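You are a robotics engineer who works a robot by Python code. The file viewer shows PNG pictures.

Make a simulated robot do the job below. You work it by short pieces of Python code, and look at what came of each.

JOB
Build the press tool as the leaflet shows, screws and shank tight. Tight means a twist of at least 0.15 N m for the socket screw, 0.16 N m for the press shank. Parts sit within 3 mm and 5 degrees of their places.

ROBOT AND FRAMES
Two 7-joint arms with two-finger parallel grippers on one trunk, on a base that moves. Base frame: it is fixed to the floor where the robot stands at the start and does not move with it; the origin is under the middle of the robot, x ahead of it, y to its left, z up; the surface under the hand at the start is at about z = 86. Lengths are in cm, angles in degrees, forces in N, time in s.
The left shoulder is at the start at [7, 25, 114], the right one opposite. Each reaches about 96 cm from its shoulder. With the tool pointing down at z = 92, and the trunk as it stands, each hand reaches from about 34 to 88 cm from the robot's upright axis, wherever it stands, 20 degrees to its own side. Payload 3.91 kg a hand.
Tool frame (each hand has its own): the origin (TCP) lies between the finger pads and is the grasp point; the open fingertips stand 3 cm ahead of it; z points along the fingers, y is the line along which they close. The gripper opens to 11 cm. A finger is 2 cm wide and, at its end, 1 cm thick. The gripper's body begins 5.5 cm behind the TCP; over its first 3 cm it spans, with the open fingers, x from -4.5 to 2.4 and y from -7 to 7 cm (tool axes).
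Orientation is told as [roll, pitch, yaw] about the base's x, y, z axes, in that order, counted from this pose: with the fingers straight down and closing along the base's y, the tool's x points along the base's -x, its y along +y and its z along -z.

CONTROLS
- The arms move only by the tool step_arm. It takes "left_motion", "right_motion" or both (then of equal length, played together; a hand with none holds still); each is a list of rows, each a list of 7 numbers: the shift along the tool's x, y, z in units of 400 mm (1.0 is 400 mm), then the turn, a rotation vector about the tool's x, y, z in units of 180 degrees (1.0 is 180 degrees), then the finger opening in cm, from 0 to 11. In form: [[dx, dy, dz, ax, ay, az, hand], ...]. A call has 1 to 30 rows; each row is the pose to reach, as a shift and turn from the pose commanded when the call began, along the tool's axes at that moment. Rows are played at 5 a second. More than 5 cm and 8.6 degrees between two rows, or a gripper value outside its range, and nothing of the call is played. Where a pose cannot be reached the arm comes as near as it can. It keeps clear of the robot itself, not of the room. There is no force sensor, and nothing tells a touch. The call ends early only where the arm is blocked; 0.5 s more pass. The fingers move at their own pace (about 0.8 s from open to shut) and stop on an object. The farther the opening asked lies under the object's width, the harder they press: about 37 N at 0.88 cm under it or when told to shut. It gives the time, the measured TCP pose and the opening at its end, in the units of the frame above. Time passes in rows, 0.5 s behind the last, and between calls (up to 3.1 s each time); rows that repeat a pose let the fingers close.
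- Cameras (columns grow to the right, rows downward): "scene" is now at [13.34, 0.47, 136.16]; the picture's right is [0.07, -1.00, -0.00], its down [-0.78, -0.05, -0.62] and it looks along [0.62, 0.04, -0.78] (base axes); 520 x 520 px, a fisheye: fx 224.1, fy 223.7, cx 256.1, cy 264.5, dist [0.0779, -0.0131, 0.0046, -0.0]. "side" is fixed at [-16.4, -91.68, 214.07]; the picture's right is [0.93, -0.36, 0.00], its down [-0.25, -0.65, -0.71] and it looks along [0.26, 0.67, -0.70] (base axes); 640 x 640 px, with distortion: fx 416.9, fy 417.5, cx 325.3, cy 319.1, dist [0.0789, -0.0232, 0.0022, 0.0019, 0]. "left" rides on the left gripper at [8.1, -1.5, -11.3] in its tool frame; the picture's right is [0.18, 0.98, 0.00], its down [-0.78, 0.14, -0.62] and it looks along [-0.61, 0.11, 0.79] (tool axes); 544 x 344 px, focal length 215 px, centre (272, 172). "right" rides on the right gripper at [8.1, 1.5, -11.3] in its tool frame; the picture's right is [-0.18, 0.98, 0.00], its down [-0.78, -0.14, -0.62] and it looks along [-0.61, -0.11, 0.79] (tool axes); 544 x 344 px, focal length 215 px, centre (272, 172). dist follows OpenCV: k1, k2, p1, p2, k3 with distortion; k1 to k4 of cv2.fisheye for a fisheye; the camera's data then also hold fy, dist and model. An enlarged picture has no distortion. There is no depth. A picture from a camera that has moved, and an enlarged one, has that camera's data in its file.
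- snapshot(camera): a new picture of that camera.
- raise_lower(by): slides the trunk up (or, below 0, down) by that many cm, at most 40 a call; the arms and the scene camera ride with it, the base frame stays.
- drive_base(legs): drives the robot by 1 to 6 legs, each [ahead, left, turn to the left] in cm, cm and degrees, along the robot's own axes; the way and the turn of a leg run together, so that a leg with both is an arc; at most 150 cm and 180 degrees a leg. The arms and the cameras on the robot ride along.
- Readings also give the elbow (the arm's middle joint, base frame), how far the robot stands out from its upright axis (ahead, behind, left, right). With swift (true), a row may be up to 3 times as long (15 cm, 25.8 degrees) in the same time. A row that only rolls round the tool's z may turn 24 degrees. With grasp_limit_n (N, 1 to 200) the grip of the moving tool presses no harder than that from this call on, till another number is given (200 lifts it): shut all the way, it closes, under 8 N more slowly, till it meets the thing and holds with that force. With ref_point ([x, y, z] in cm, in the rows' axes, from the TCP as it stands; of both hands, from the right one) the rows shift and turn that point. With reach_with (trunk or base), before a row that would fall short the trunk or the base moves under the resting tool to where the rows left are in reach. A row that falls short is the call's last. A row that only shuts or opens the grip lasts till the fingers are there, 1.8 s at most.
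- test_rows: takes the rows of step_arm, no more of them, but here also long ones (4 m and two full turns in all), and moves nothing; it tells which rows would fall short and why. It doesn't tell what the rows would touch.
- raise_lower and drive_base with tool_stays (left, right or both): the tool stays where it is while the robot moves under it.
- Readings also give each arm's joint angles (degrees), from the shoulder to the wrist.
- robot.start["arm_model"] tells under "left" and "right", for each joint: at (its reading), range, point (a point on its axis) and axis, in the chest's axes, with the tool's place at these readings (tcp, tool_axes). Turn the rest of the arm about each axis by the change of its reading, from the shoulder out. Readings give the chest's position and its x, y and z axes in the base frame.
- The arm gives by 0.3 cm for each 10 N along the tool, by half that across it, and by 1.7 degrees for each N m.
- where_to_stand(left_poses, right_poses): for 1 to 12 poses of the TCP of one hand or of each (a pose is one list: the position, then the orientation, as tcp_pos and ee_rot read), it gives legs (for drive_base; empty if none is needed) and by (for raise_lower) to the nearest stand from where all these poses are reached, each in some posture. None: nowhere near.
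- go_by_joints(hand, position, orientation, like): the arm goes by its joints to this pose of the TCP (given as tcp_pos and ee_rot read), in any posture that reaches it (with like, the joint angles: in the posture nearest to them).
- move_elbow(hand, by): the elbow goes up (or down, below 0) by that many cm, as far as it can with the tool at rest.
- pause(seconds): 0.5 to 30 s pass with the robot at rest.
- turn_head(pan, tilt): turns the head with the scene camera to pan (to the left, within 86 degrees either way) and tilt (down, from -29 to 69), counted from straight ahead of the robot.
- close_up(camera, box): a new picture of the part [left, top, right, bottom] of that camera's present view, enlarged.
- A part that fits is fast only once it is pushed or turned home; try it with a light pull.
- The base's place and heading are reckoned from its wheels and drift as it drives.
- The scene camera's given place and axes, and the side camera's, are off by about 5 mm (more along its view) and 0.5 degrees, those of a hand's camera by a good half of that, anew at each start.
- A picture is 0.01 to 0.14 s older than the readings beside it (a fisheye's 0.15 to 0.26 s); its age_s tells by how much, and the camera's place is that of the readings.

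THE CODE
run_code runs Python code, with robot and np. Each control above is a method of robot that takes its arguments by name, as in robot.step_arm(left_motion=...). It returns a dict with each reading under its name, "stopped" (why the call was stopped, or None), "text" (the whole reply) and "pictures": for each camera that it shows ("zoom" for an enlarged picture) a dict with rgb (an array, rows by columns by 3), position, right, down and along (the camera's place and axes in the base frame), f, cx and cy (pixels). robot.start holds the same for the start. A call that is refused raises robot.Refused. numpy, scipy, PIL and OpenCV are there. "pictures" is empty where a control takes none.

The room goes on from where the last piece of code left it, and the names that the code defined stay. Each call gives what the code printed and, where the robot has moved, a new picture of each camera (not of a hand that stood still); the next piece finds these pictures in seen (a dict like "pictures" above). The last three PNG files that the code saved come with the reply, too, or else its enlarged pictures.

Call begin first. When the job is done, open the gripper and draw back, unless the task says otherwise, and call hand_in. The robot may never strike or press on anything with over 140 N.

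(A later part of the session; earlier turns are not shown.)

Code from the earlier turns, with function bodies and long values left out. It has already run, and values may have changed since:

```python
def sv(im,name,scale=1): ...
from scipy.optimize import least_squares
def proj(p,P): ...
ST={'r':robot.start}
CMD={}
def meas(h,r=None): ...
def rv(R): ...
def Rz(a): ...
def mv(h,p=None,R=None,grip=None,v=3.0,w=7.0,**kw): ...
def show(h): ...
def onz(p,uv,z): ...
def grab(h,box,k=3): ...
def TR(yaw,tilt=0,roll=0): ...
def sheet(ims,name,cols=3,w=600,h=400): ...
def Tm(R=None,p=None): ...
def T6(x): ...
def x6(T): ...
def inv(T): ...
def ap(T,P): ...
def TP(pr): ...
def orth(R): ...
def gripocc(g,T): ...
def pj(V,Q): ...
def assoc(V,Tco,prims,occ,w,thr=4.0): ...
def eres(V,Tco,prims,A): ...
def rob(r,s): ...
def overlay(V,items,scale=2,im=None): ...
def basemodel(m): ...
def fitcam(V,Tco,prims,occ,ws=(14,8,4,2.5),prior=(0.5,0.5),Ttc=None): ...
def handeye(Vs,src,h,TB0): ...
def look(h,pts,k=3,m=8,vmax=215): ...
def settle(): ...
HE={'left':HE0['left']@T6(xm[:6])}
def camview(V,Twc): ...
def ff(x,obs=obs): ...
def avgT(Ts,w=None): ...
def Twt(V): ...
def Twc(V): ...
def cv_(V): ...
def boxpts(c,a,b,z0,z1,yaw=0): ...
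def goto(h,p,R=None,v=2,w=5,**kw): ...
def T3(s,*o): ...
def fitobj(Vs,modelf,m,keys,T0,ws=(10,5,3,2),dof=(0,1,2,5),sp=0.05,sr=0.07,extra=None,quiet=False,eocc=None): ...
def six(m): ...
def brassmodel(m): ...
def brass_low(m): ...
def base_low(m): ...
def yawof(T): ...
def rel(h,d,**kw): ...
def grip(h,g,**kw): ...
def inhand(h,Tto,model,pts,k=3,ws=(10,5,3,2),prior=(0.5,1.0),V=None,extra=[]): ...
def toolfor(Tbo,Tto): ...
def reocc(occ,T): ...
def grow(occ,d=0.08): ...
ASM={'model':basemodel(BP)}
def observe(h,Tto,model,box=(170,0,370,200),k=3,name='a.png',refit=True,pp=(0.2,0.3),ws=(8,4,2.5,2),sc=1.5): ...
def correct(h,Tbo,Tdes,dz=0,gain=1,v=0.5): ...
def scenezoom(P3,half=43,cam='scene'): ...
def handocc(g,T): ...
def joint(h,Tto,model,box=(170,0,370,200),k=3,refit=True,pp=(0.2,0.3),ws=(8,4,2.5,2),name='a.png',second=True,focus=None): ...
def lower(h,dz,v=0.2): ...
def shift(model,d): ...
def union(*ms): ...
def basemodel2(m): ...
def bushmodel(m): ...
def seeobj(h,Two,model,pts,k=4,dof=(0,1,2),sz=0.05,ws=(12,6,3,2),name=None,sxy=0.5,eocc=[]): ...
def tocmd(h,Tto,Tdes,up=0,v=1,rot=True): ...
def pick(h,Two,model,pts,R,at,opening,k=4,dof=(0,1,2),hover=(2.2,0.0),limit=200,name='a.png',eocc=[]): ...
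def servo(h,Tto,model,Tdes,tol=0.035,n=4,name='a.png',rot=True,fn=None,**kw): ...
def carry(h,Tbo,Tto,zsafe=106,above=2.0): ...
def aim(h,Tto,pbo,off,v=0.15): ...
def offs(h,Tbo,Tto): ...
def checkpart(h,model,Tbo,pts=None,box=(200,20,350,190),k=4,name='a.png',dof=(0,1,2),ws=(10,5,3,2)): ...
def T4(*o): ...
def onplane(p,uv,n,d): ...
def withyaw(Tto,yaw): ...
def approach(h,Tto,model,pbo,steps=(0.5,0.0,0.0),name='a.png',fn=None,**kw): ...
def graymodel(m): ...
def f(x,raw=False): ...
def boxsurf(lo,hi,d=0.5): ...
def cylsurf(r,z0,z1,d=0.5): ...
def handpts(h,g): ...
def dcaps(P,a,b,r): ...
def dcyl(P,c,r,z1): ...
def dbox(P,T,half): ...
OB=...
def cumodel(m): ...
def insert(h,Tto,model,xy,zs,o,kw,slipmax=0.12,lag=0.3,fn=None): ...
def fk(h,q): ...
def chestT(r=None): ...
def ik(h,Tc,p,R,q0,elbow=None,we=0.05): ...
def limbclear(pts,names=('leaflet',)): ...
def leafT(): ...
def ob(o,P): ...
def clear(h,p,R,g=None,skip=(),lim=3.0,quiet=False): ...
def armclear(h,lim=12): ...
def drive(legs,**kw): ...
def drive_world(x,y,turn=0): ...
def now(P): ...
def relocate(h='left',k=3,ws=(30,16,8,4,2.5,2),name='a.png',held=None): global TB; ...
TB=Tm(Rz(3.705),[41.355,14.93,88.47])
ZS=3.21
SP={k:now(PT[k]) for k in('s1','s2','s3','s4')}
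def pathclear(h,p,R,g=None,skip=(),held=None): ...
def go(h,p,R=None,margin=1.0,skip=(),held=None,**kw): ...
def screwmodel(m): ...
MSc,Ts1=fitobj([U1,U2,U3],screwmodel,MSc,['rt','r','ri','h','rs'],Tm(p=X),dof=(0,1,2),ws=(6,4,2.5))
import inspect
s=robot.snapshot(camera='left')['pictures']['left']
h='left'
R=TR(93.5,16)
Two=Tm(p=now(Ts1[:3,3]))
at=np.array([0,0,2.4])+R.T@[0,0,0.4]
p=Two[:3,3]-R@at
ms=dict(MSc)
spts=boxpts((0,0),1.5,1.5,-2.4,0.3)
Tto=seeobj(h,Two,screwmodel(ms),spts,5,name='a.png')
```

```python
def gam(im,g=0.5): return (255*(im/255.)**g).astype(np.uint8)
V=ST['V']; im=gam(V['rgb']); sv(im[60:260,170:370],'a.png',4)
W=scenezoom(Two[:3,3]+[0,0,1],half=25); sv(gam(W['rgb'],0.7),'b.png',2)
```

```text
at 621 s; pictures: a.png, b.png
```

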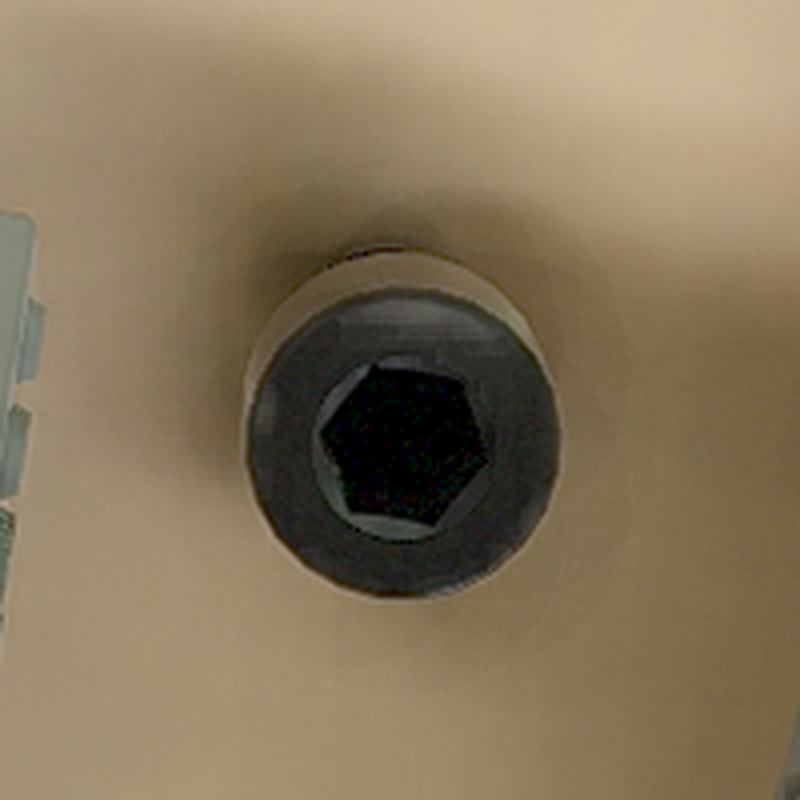

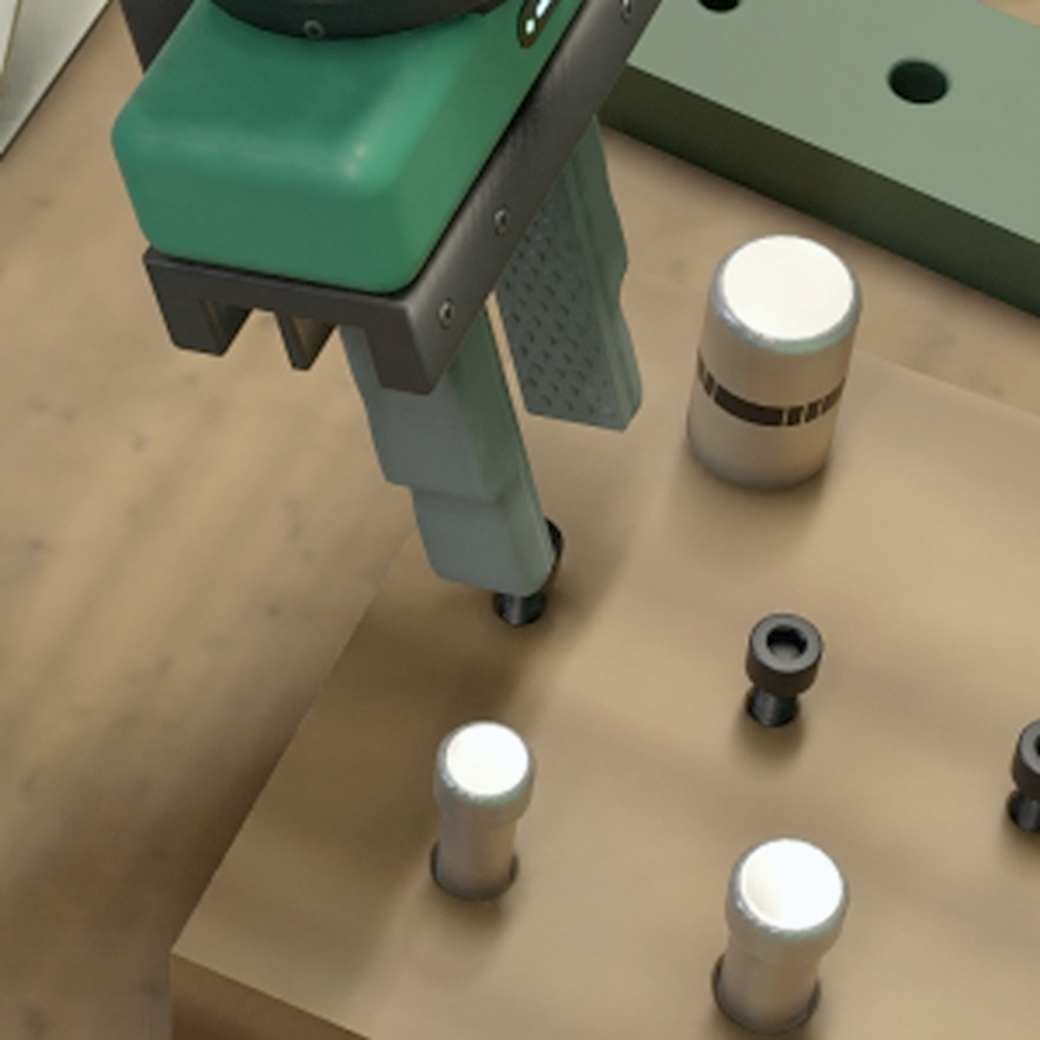

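```python
Two=Twt(ST['V'])@Tto
Tdes=Tm(R.T,at)
mv(h,grip=2.4)
tocmd(h,Tto,Tdes,1.0,v=0.7,rot=False)
Tto=seeobj(h,Two,screwmodel(ms),spts,5); print(Tto[:3,3], R@(Tto[:3,3]-at))
tocmd(h,Tto,Tdes,0.0,v=0.5,rot=False)
Tto=seeobj(h,Two,screwmodel(ms),spts,5,name='a.png'); print(Tto[:3,3], R@(Tto[:3,3]-at)); show(h)
W=scenezoom(Two[:3,3],half=25); sv(gam(W['rgb'],0.7),'b.png',1.5)
```

```text
see: med 0.32 n 69 shift [ 0.056 -0.087  0.004]
[-0.233  0.017  3.093] [-0.019  0.032 -1.13 ]
see: med 0.25 n 69 shift [0.059 0.058 0.005]
[0.167 0.02  2.057] [-0.016 -0.067 -0.024]
left t 624.2 p [51.79 -3.71 93.53] rpy [-0.1, 15.9, 93.5] g 2.37 | m-c [ 0.057  0.03  -0.259] [ 0.11 -0.09  0.03] | q [60.0, 52.5, -76.0, 112.3, -102.8, 73.2, -29.9] el [29.65, 31.74, 114.62] chest [0.65, -23.9, 127.04]
at 624 s; pictures: scene, left, side, a.png, b.png
```

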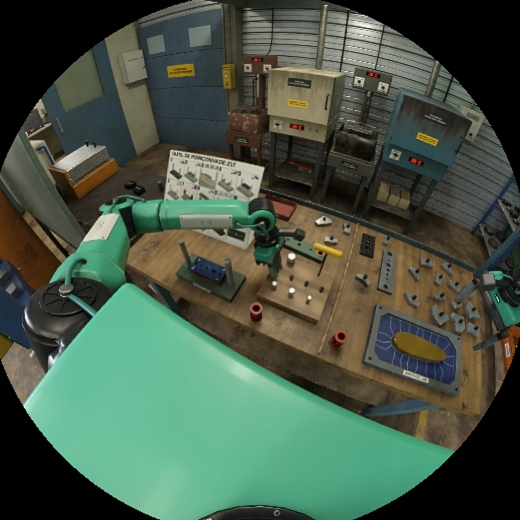

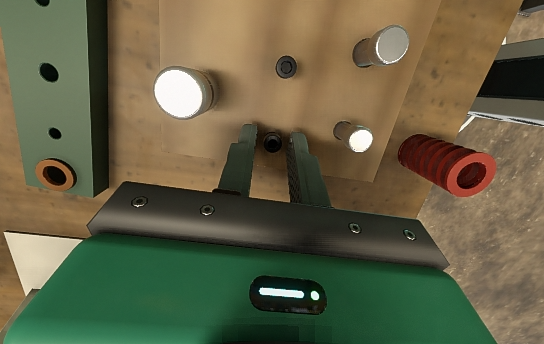

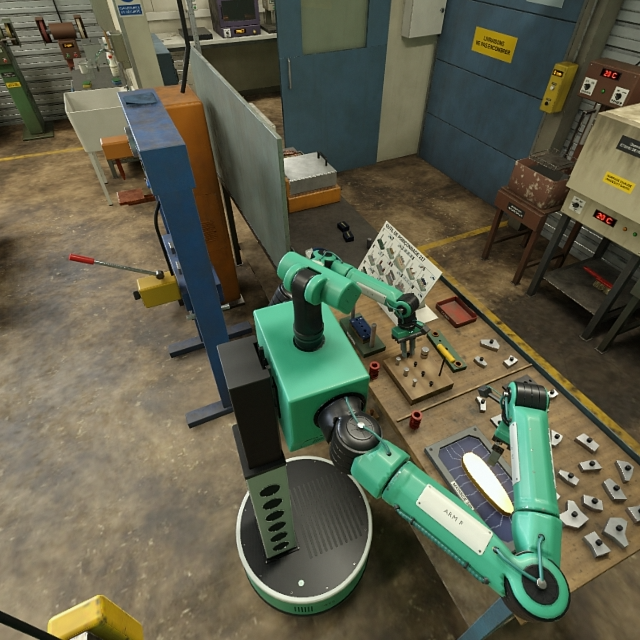

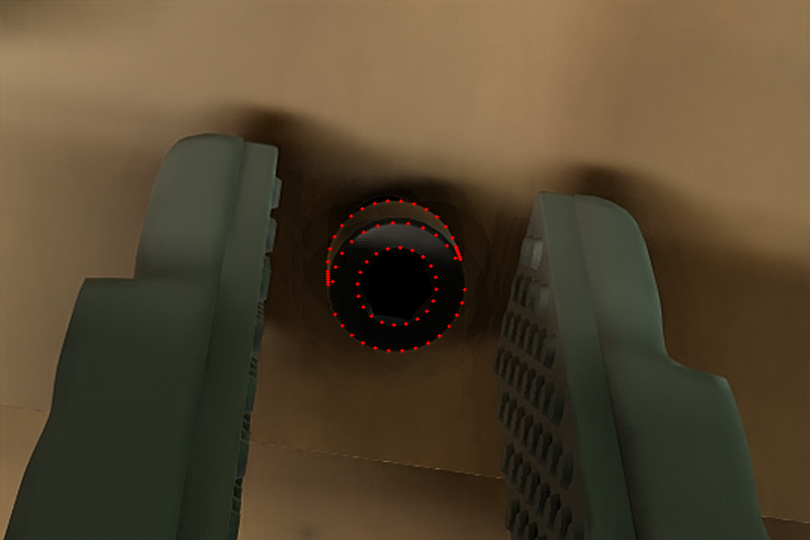

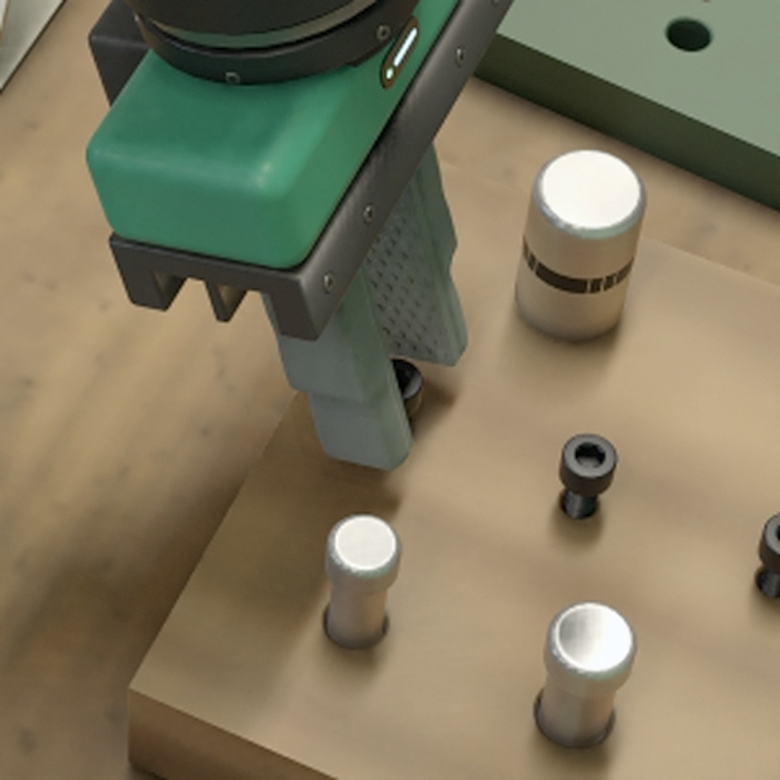

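```python
print(grip(h,0,grasp_limit_n=200))
T1,V=inhand(h,Tto,screwmodel(ms),spts,5,prior=(0.1,0.3)); 
rel(h,[0,0,1.0],v=0.3); rel(h,[0,0,5.0],v=0.6); settle(); show(h)
Tto,V=inhand(h,T1,screwmodel(ms),spts,5,prior=(0.1,0.3))
sv(gam(V['rgb'],0.6),'a.png',1.5)
W=scenezoom(ap(Twt(V)@Tto,[0,0,-2]),half=22); sv(gam(W['rgb'],0.7),'b.png',2)
```

```text
1.2
in hand: med 0.20 n 43 change [ 0.029  0.016  0.012 -0.024 -0.006 -0.02 ]
left t 629.0 p [51.71 -3.76 99.73] rpy [0.0, 15.9, 93.5] g 1.2 | m-c [-0.023 -0.02  -0.059] [0.1  0.01 0.  ] | q [65.2, 53.5, -73.7, 115.2, -97.6, 78.3, -27.9] el [30.5, 32.27, 117.1] chest [0.67, -23.78, 127.18]
in hand: med 0.18 n 40 change [ 0.014 -0.03  -0.11  -0.098 -0.044 -0.   ]
at 629 s; pictures: scene, left, side, a.png, b.png
```

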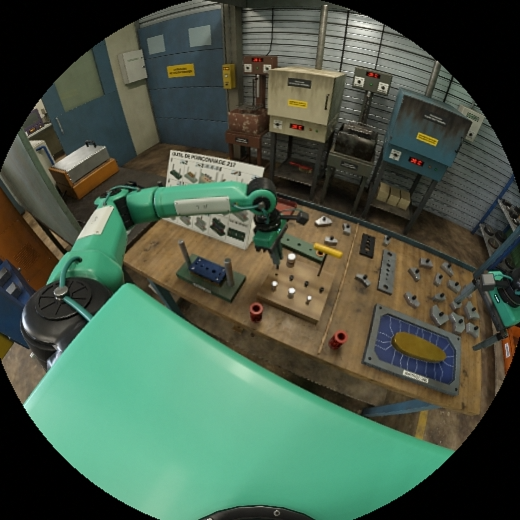

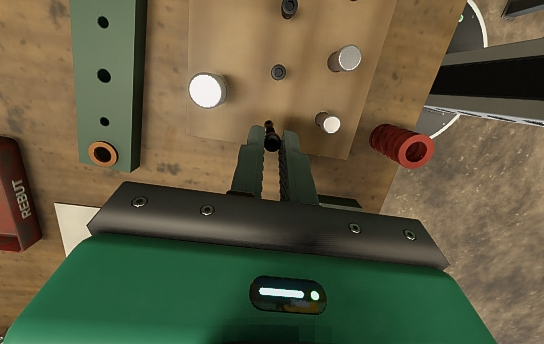

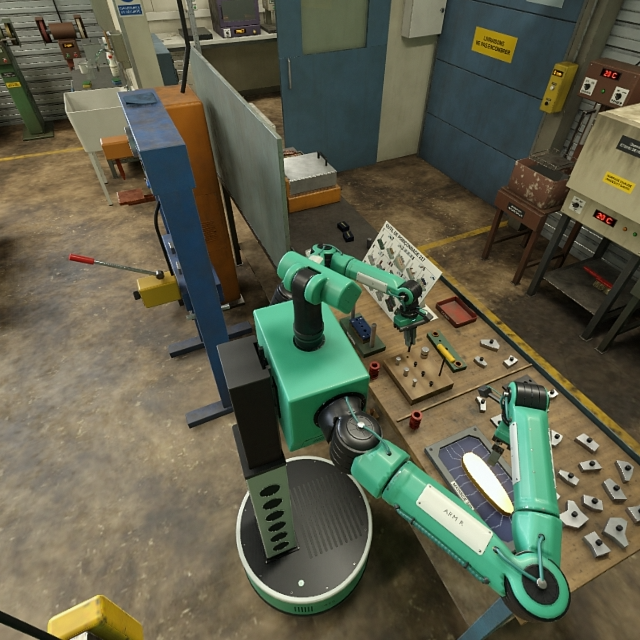

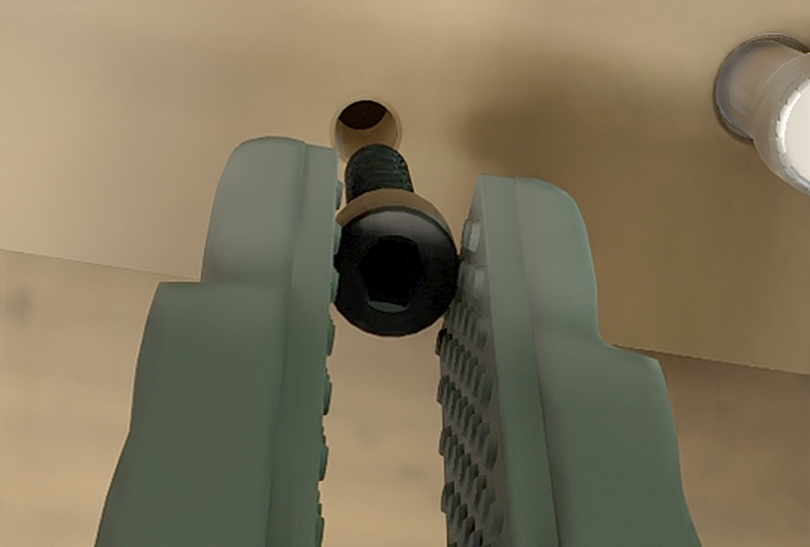

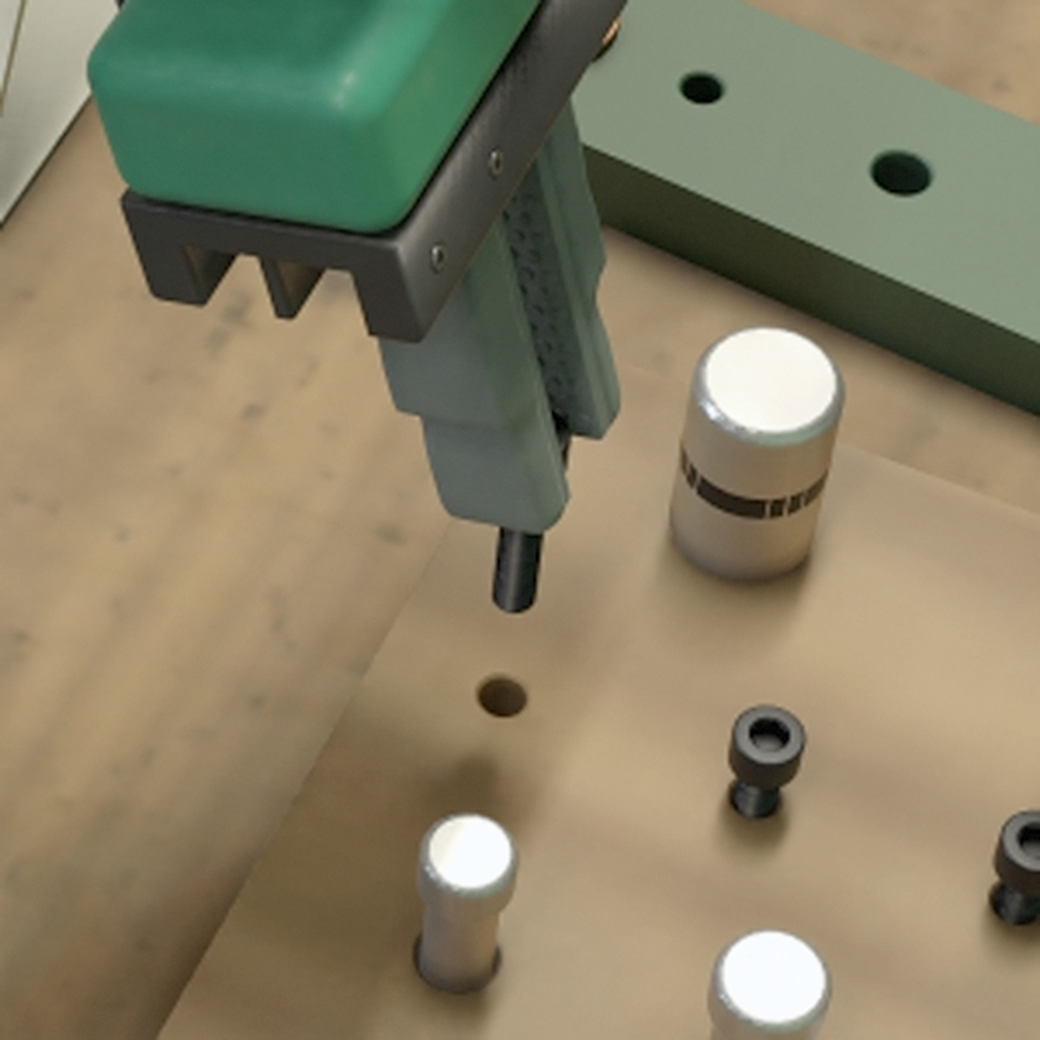

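```python
Tw=Twt(V)@Tto; print(Tw[:3,3], rv(Tw[:3,:3]))
# head camera: hole centre px and tip px (picture shown at 2x)
hole=onz(W,502/2,697/2,89.45); print('hole',hole,'true',Two[:3,3])
off=np.r_[Two[:2,3],89.45]-hole
for L_ in (4.0,4.5,4.8,5.0):
    print(L_,proj(W,ap(Tw,[0,0,-0.8-L_])-off)*2, pj(V,ap(V['Tcp'],np.array([[0,0,-0.8-L_]])))*1.5)
ims=[]
for L_ in (4.0,4.5,4.8):
    m=dict(ms); m.update(L=L_,tip=0.05); pr,oc=screwmodel(m)
    V2=dict(V); V2['rgb']=gam(V['rgb'],0.6)
    ims.append(overlay(V2,[(V['Tcp'],pr,oc)],3)[200:750,600:1000])
sheet(ims,'a.png',3,400,550)
```

```text
[51.772 -4.494 97.605] [-0.166  0.008 -0.06 ]
Traceback (most recent call last):
  File "code97", line 3, in <module>
    hole=onz(W,502/2,697/2,89.45); print('hole',hole,'true',Two[:3,3])
TypeError: onz() takes 3 positional arguments but 4 were given
at 629 s; pictures: none, as the robot has not moved
```

```python
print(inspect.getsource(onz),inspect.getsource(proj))
hole=onz(W,(502/2,697/2),89.45); print('hole',hole,'true',Two[:3,3])
off=np.r_[Two[:2,3],89.45]-hole
for L_ in (4.0,4.5,4.8,5.0):
    print(L_,proj(W,ap(Tw,[0,0,-0.8-L_])-off)*2, pj(V,ap(V['Tcp'],np.array([[0,0,-0.8-L_]])))*1.5)
ims=[]
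for L_ in (4.0,4.5,4.8):
    m=dict(ms); m.update(L=L_,tip=0.05); pr,oc=screwmodel(m)
    V2=dict(V); V2['rgb']=gam(V['rgb'],0.6)
    ims.append(overlay(V2,[(V['Tcp'],pr,oc)],3)[200:750,600:1000])
sheet(ims,'a.png',3,400,550)
```

```text
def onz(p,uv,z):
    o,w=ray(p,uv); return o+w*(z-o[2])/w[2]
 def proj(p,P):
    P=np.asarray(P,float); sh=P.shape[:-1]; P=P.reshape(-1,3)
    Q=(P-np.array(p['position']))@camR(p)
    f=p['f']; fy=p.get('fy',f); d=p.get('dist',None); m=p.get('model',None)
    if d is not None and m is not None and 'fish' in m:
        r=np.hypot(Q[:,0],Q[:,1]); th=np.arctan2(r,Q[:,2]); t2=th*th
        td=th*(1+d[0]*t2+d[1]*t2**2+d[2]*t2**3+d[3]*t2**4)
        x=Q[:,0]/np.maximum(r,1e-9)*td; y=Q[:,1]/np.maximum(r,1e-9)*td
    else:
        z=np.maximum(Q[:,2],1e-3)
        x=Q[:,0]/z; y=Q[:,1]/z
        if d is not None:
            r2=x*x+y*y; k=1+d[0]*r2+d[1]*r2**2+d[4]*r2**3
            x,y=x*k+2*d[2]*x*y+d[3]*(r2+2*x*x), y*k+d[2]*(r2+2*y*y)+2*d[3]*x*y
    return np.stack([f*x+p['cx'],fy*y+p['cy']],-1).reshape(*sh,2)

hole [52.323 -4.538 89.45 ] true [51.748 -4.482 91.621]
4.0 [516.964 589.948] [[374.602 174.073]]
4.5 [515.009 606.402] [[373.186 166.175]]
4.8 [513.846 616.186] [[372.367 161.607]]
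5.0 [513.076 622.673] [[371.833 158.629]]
at 629 s; pictures: a.png
```

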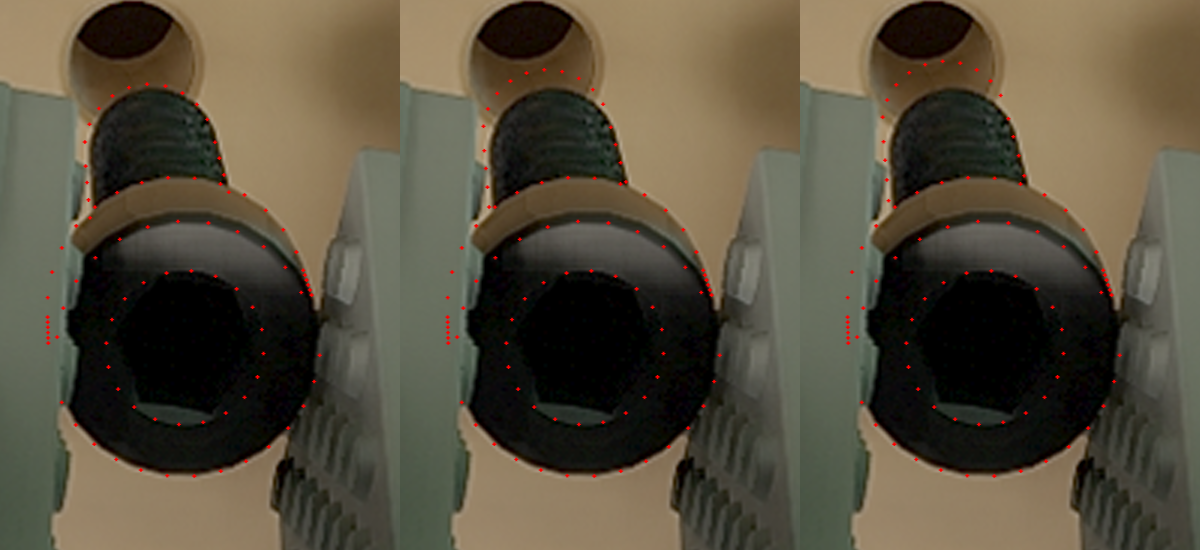

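```python
MS8=dict(ms); MS8.update(L=4.0,tip=0.08,n=10)
def fitpart(V,Tco,model,occ,sig,piv=(0,0,0),ws=(6,3,2,2)):
    sig=np.array(sig,float); x=np.zeros(6); Pv=Tm(p=piv); H=HE[V['h']]
    un=lambda x: Tco@Pv@T6(x)@inv(Pv)
    for w in ws:
        T=un(x); A=assoc(V,T,model[0],model[1]+occ+gripocc(V['g'],H@T),w,thr=3.0)
        x=least_squares(lambda x:np.r_[rob(eres(V,un(x),model[0],A),max(w/5,0.5))*A['wt'],x/sig],x,x_scale=sig).x
    r=eres(V,un(x),model[0],A)
    return un(x),(np.median(abs(r)) if len(r) else 0),len(r),x
def obs2(h,Tto,model,box=(170,0,370,200),k=3,name='a.png',sig=(0.1,0.1,0.03,0.7,0.7,0.01),piv=(0,0,0),sc=1.5,k2=5,pts=None,ws=(8,4,2.5,2),pocc=True):
    V=grab(h,box,k); H=HE[h]; bm=ASM['model']
    Tcb=inv(Twc(V))@TB; Tcp=inv(H)@Tto
    V2=V if pts is None else look(h,ap(Twt(V)@Tto,pts),k2)
    Tcp,e1,n1,x1=fitpart(V2,Tcp,model,grow(reocc(bm[1],inv(Tcb)@Tcp)) if pocc else [],sig,piv)
    ob=bm[1]+grow(reocc(model[1],inv(Tcp)@Tcb),0.2)
    Tcb,e2,n2,x2=fitcam(V,Tcb,bm[0],ob,ws=ws,prior=(0.3,0.05),Ttc=H)
    Tbo=inv(Tcb)@Tcp; V['Tcb']=Tcb; V['Tcp']=Tcp; V2['Tcb']=Tcb; V2['Tcp']=Tcp
    tw=TB@inv(Tcb)@inv(H)
    print('part %.2f/%d base %.2f/%d'%(e1,n1,e2,n2),'slip',x1,'| in base',x6(Tbo),'| vis-cmd',tw[:3,3]-CMD[h][0],'m-c',meas(h)[0]-CMD[h][0])
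    if name:
        it=[(Tcb,bm[0],ob+gripocc(V['g'],H@Tcb)),(Tcp,model[0],model[1]+reocc(bm[1],Tbo)+gripocc(V['g'],H@Tcp))]
        ims=[overlay(dict(v,rgb=gam(v['rgb'],0.65)),it,sc) for v in ([V] if pts is None else [V,V2])]
        if len(ims)==1: sv(ims[0],name)
        else: sheet(ims,name,2,900,900)
    ST['V']=V; ST['V2']=V2
    return Tbo,H@Tcp
SM=shift(screwmodel(MS8),[0,0,4.8])   # origin at the tip
Tto=T1@Tm(p=[0,0,-4.8])
Tcp,e,n,x=fitpart(V,inv(HE[h])@Tto,SM,[],(0.1,0.1,0.03,1,1,0.01),(0,0,4.4)); print(e,n,x)
Tto=HE[h]@Tcp
sv(overlay(dict(V,rgb=gam(V['rgb'],0.6)),[(Tcp,SM[0],SM[1]+gripocc(V['g'],Tto))],3)[200:750,600:1000],'a.png',1.5)
print(rv(CMD[h][1]@Tto[:3,:3]))
```

```text
0.1527973656294725 52 [ 0.026 -0.05  -0.013  0.167  0.358 -0.   ]
[ 0.033  0.445 -0.069]
at 629 s; pictures: a.png
```

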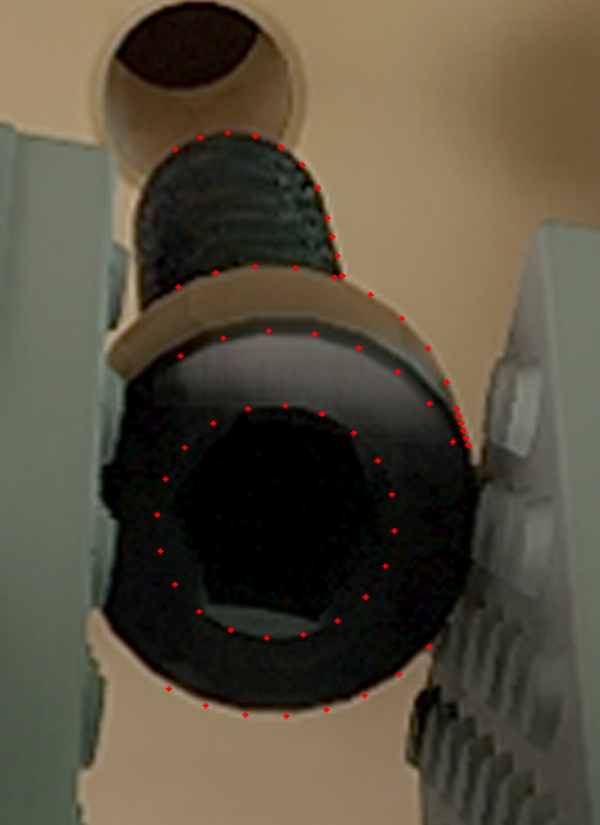

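```python
def withR(Tto,R):
    A=R@Tto[:3,:3]; a=yawof(TB)-np.degrees(np.arctan2(A[1,0],A[0,0])); return Tto@Tm(Rz(a))
Tto=withR(Tto,R)
held=ap(Tto,cylsurf(0.4,0,4.0))
pb=np.array([0.02,-4.73,ZS+1.5]); p=ap(TB,pb)-R@Tto[:3,3]
go(h,[CMD[h][0][0],CMD[h][0][1],110],held=held); go(h,[p[0],p[1],110],held=held); go(h,p,held=held,v=1.5); settle(); armclear(h)
skw=dict(piv=(0,0,4.4),pts=boxpts((0,0),1.3,1.3,-1,5),box=(170,20,370,210))
Tbo,Tto=obs2(h,Tto,SM,**skw)
W=scenezoom(ap(TB,[0,-4.7,4.5]),half=22); sv(gam(W['rgb'],0.7),'b.png',1.5)
```

```text
arm clear [(8.6, 'upper', 'partition'), (10.1, 'fore', 'partition')]
part 0.29/60 base 0.26/146 slip [-0.006  0.003 -0.01  -0.093 -0.131 -0.   ] | in base [ 0.124 -4.869  4.675  0.03   0.224  0.025] | vis-cmd [ 0.099 -0.136 -0.024] m-c [ 0.004 -0.221 -0.023]
at 635 s; pictures: scene, left, side, a.png, b.png
```

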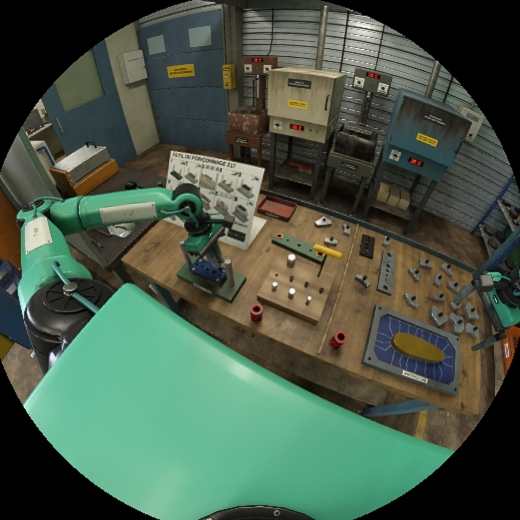

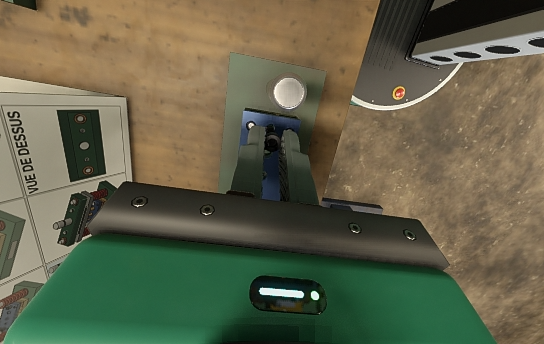

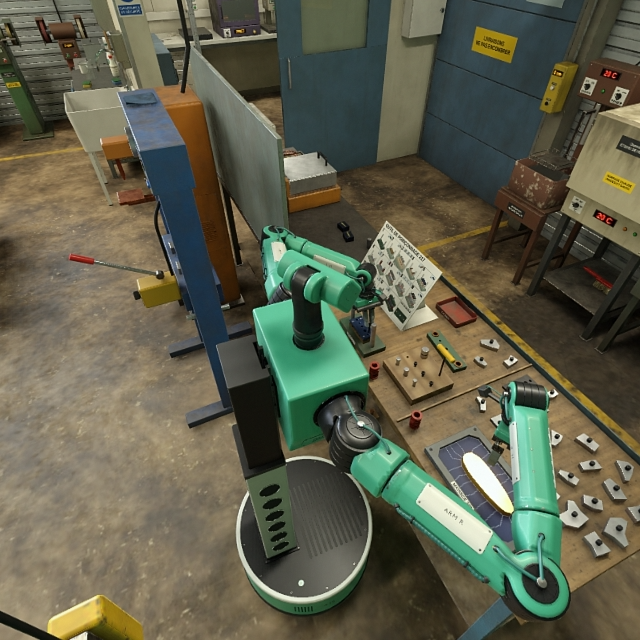

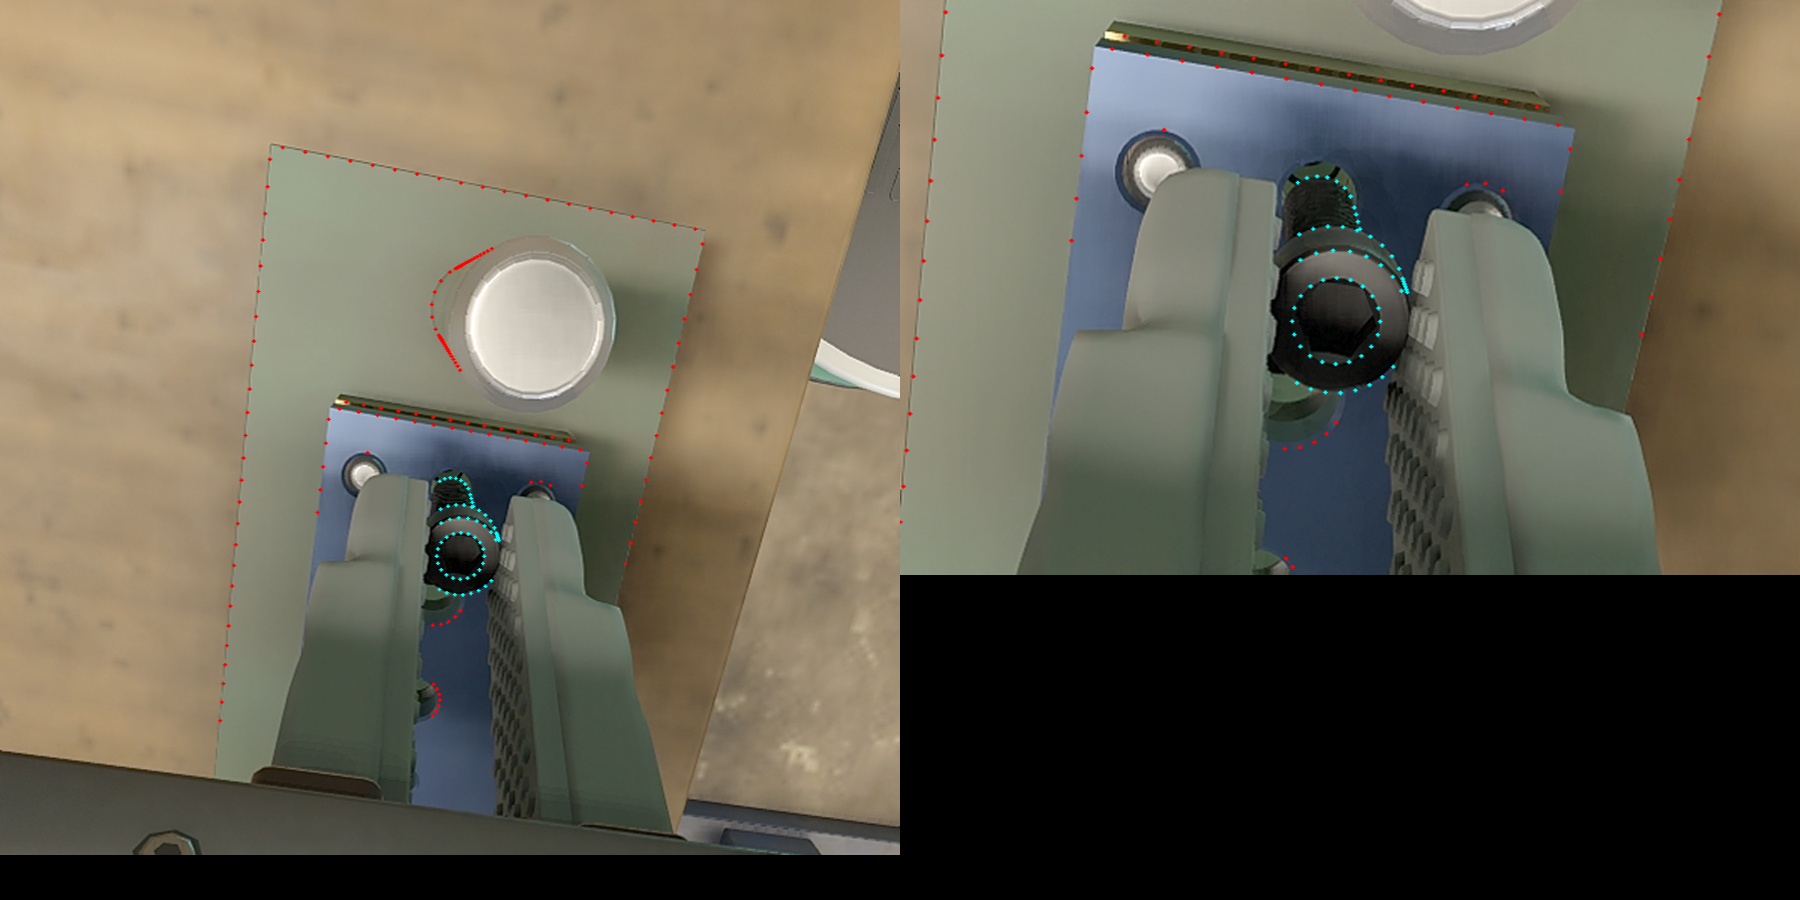

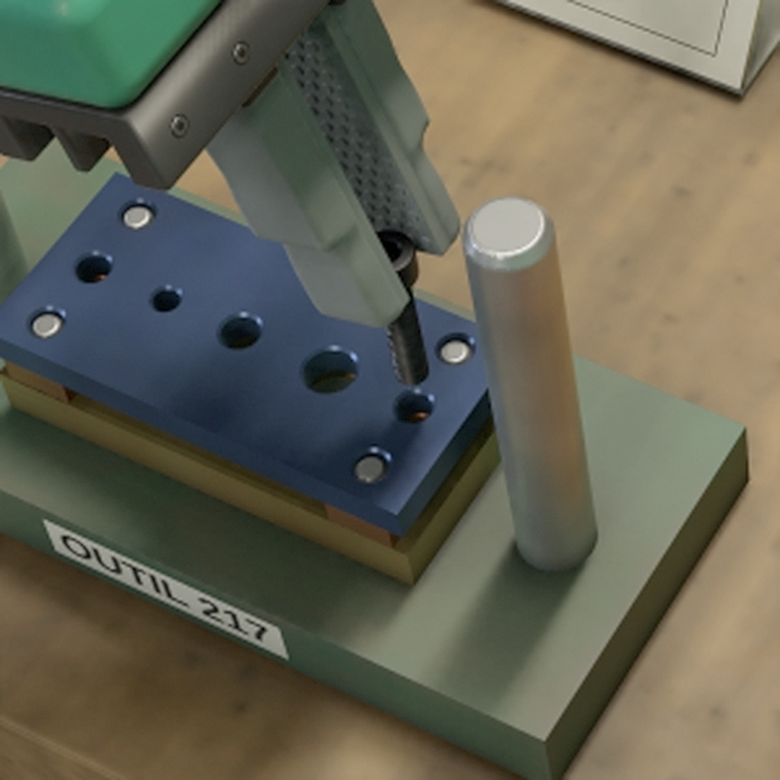

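```python
Tbo,Tto,o=approach(h,Tto,SM,[0.02,-4.73,ZS+0.3],steps=(0.4,0.0),fn=obs2,**skw)
W=scenezoom(ap(TB,[0,-4.7,4.5]),half=22); sv(gam(W['rgb'],0.7),'b.png',1.5)
```

```text
part 0.25/59 base 0.24/146 slip [-0.001  0.002 -0.01  -0.006 -0.02  -0.   ] | in base [ 0.125 -4.867  4.666  0.024  0.205  0.026] | vis-cmd [ 0.099 -0.136 -0.023] m-c [ 0.004 -0.221 -0.023]
part 0.29/59 base 0.17/148 slip [-0.001 -0.001 -0.008 -0.272 -0.361  0.   ] | in base [ 0.001 -4.686  3.848 -0.179 -0.17   0.011] | vis-cmd [ 0.049 -0.082 -0.077] m-c [-0.042 -0.161 -0.057]
part 0.22/59 base 0.22/141 slip [-0.003  0.004 -0.007  0.234  0.476  0.   ] | in base [-0.007 -4.725  3.485  0.007  0.299  0.008] | vis-cmd [ 0.078 -0.114 -0.077] m-c [ 0.083 -0.049 -0.031]
at 638 s; pictures: scene, left, side, a.png, b.png
```

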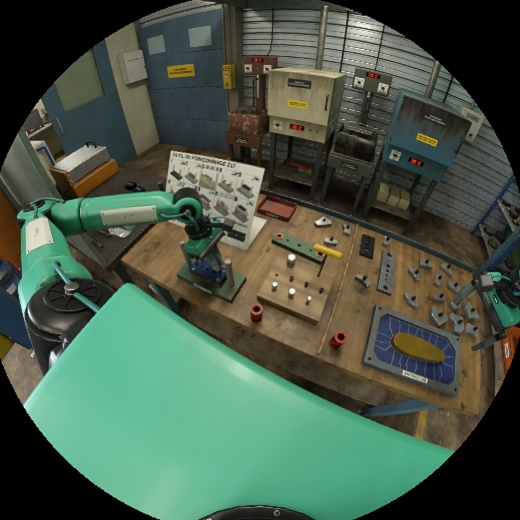

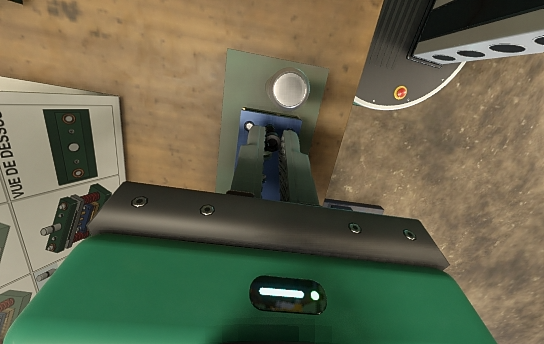

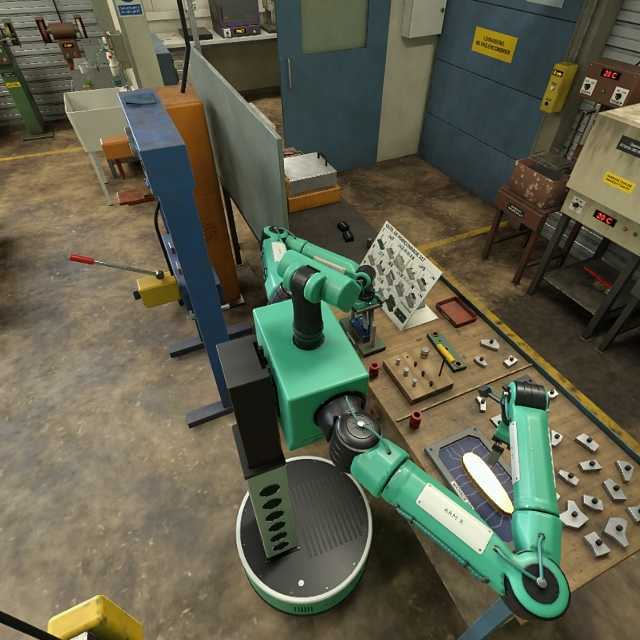

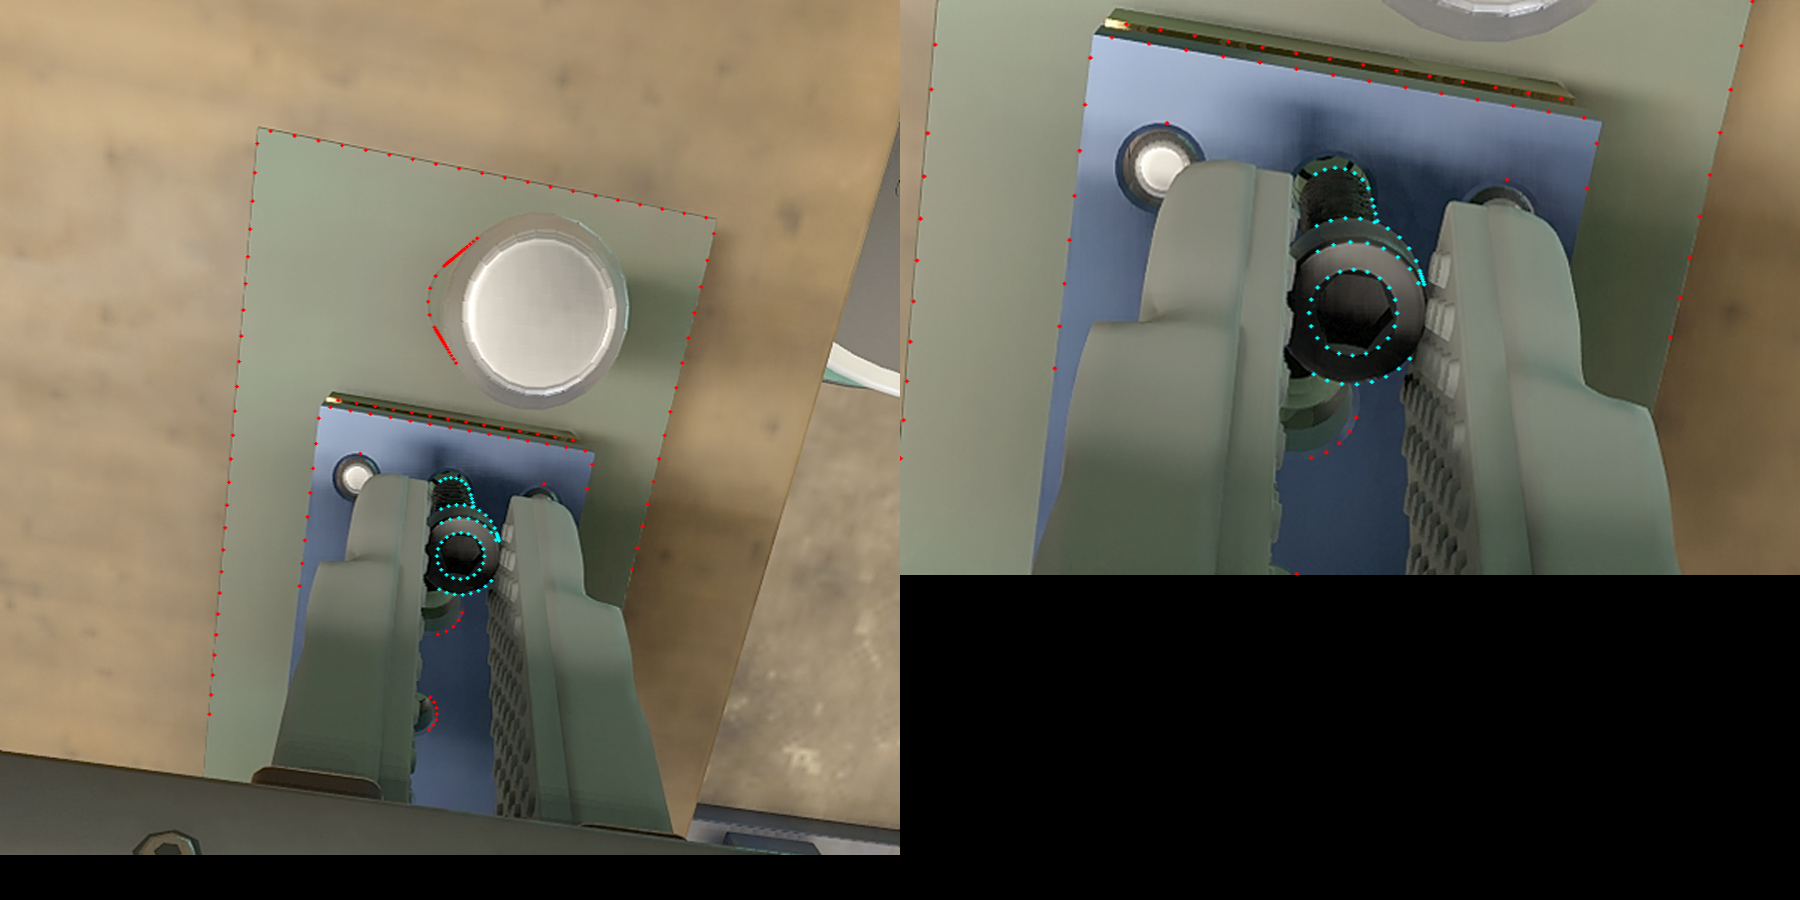

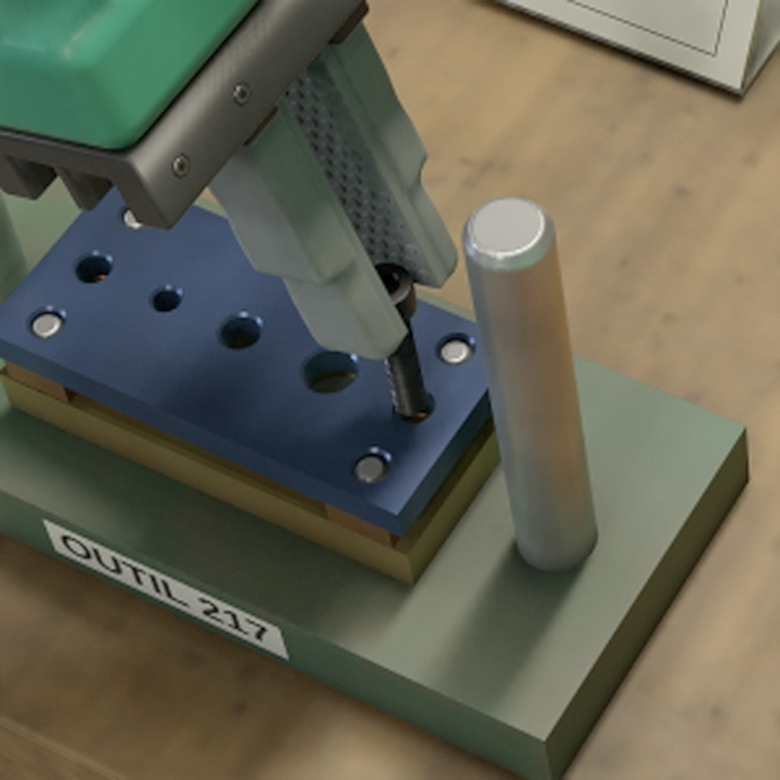

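```python
def scenefit(focus,half=43,occ_extra=None,h='left'):
    W=scenezoom(ap(TB,focus),half); bm=ASM['model']; T0=inv(W['Twc'])@TB
    Tsb=T0@ST.get('scorr',np.eye(4)); Ttb=inv(TP(meas(h)))@TB
    ob=bm[1]+handocc(ST['r'][h+'_grip_width'],Ttb)+(occ_extra or [])
    x=np.zeros(6)
    for w in (8,4,2.5,2):
        A=assoc(W,Tsb@T6(x),bm[0],ob,w,3)
        x=least_squares(lambda x:np.r_[rob(eres(W,Tsb@T6(x),bm[0],A),max(.4,w/5))*A['wt'],x6(inv(T0)@Tsb@T6(x))/[1,1,1,.5,.5,.5]],x,x_scale='jac').x
    Tsb=Tsb@T6(x); W['Tsb']=Tsb; W['ob']=ob; ST['scorr']=inv(T0)@Tsb
    print('scene base %.2f/%d'%(np.median(abs(eres(W,Tsb,bm[0],A))),len(A['k'])))
    return W
W=scenefit([0,-2,4],occ_extra=grow(reocc(SM[1],inv(Tbo)),0.15))
im=overlay(dict(W,rgb=gam(W['rgb'],0.6)),[(W['Tsb'],ASM['model'][0],W['ob']),(W['Tsb']@Tbo,SM[0],SM[1]+handocc(1.2,Tto))],6)
c=pj(W,ap(W['Tsb'],np.array([[0,-4.7,4.5]])))[0]*6; sv(im[int(c[1])-400:int(c[1])+400,int(c[0])-400:int(c[0])+400],'a.png')
```

```text
scene base 0.26/306
at 638 s; pictures: a.png
```

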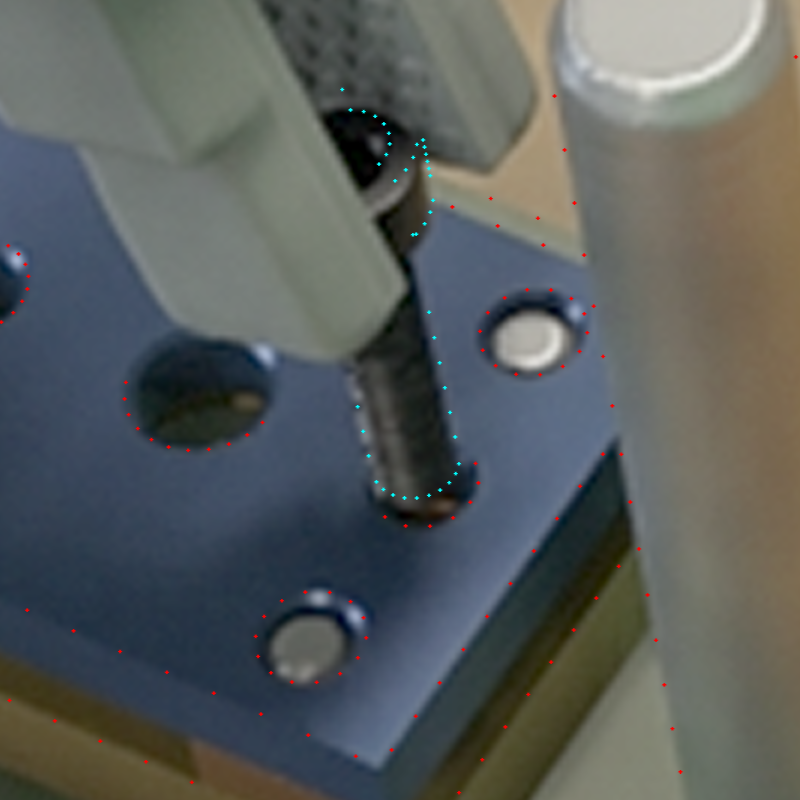

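```python
skw2=dict(skw); skw2['sig']=(0.1,0.1,0.1,0.3,0.3,0.01)
Tbo,Tto,ok=insert(h,Tto,SM,(0.02,-4.74),[ZS-0.1,ZS-0.5,ZS-1.0,ZS-1.5,ZS-2.0,ZS-2.5,0.3],o,skw2,fn=obs2,slipmax=0.15,lag=0.22)
W=scenezoom(ap(TB,[0,-4.7,4.5]),half=22); sv(gam(W['rgb'],0.7),'b.png',1.5)
```

```text
part 0.14/48 base 0.20/142 slip [-0.003  0.011 -0.05  -0.083 -0.003 -0.   ] | in base [-0.043 -4.665  3.011 -0.042  0.293 -0.003] | vis-cmd [ 0.007 -0.042 -0.117] m-c [ 0.038 -0.078 -0.057]
part 0.12/47 base 0.25/119 slip [-0.003  0.007 -0.035 -0.071 -0.012 -0.   ] | in base [-0.115 -4.621  2.593 -0.29   0.309  0.023] | vis-cmd [-0.068  0.02  -0.177] m-c [-0.166 -0.044 -0.162]
part 0.11/44 base 0.24/120 slip [-0.     0.001 -0.006 -0.058 -0.039  0.   ] | in base [-0.096 -4.637  2.109 -0.15   0.348  0.013] | vis-cmd [-0.042 -0.013 -0.228] m-c [-0.098 -0.103 -0.208]
part 0.20/43 base 0.47/147 slip [-0.004  0.006 -0.035 -0.075  0.008 -0.   ] | in base [-0.023 -4.645  1.678 -0.237  0.334  0.018] | vis-cmd [ 0.037 -0.019 -0.178] m-c [-0.035 -0.066 -0.131]
part 0.18/42 base 0.38/122 slip [-0.001  0.002 -0.007 -0.067  0.005  0.   ] | in base [-0.061 -4.634  1.19  -0.485  0.264  0.024] | vis-cmd [-0.016  0.015 -0.194] m-c [-0.13  -0.046 -0.264]
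part 0.12/43 base 0.48/150 slip [ 0.001 -0.    -0.001 -0.058  0.005 -0.   ] | in base [-0.018 -4.7    0.628 -0.376  0.3   -0.026] | vis-cmd [ 0.034 -0.067 -0.267] m-c [ 0.098 -0.11  -0.238]
part 0.07/43 base 0.49/152 slip [ 0.003 -0.005  0.025 -0.028  0.009  0.   ] | in base [-0.053 -4.67   0.366 -0.415  0.28  -0.037] | vis-cmd [-0.007 -0.036 -0.186] m-c [-0.09  -0.094 -0.139]
at 648 s; pictures: scene, left, side, a.png, b.png
```

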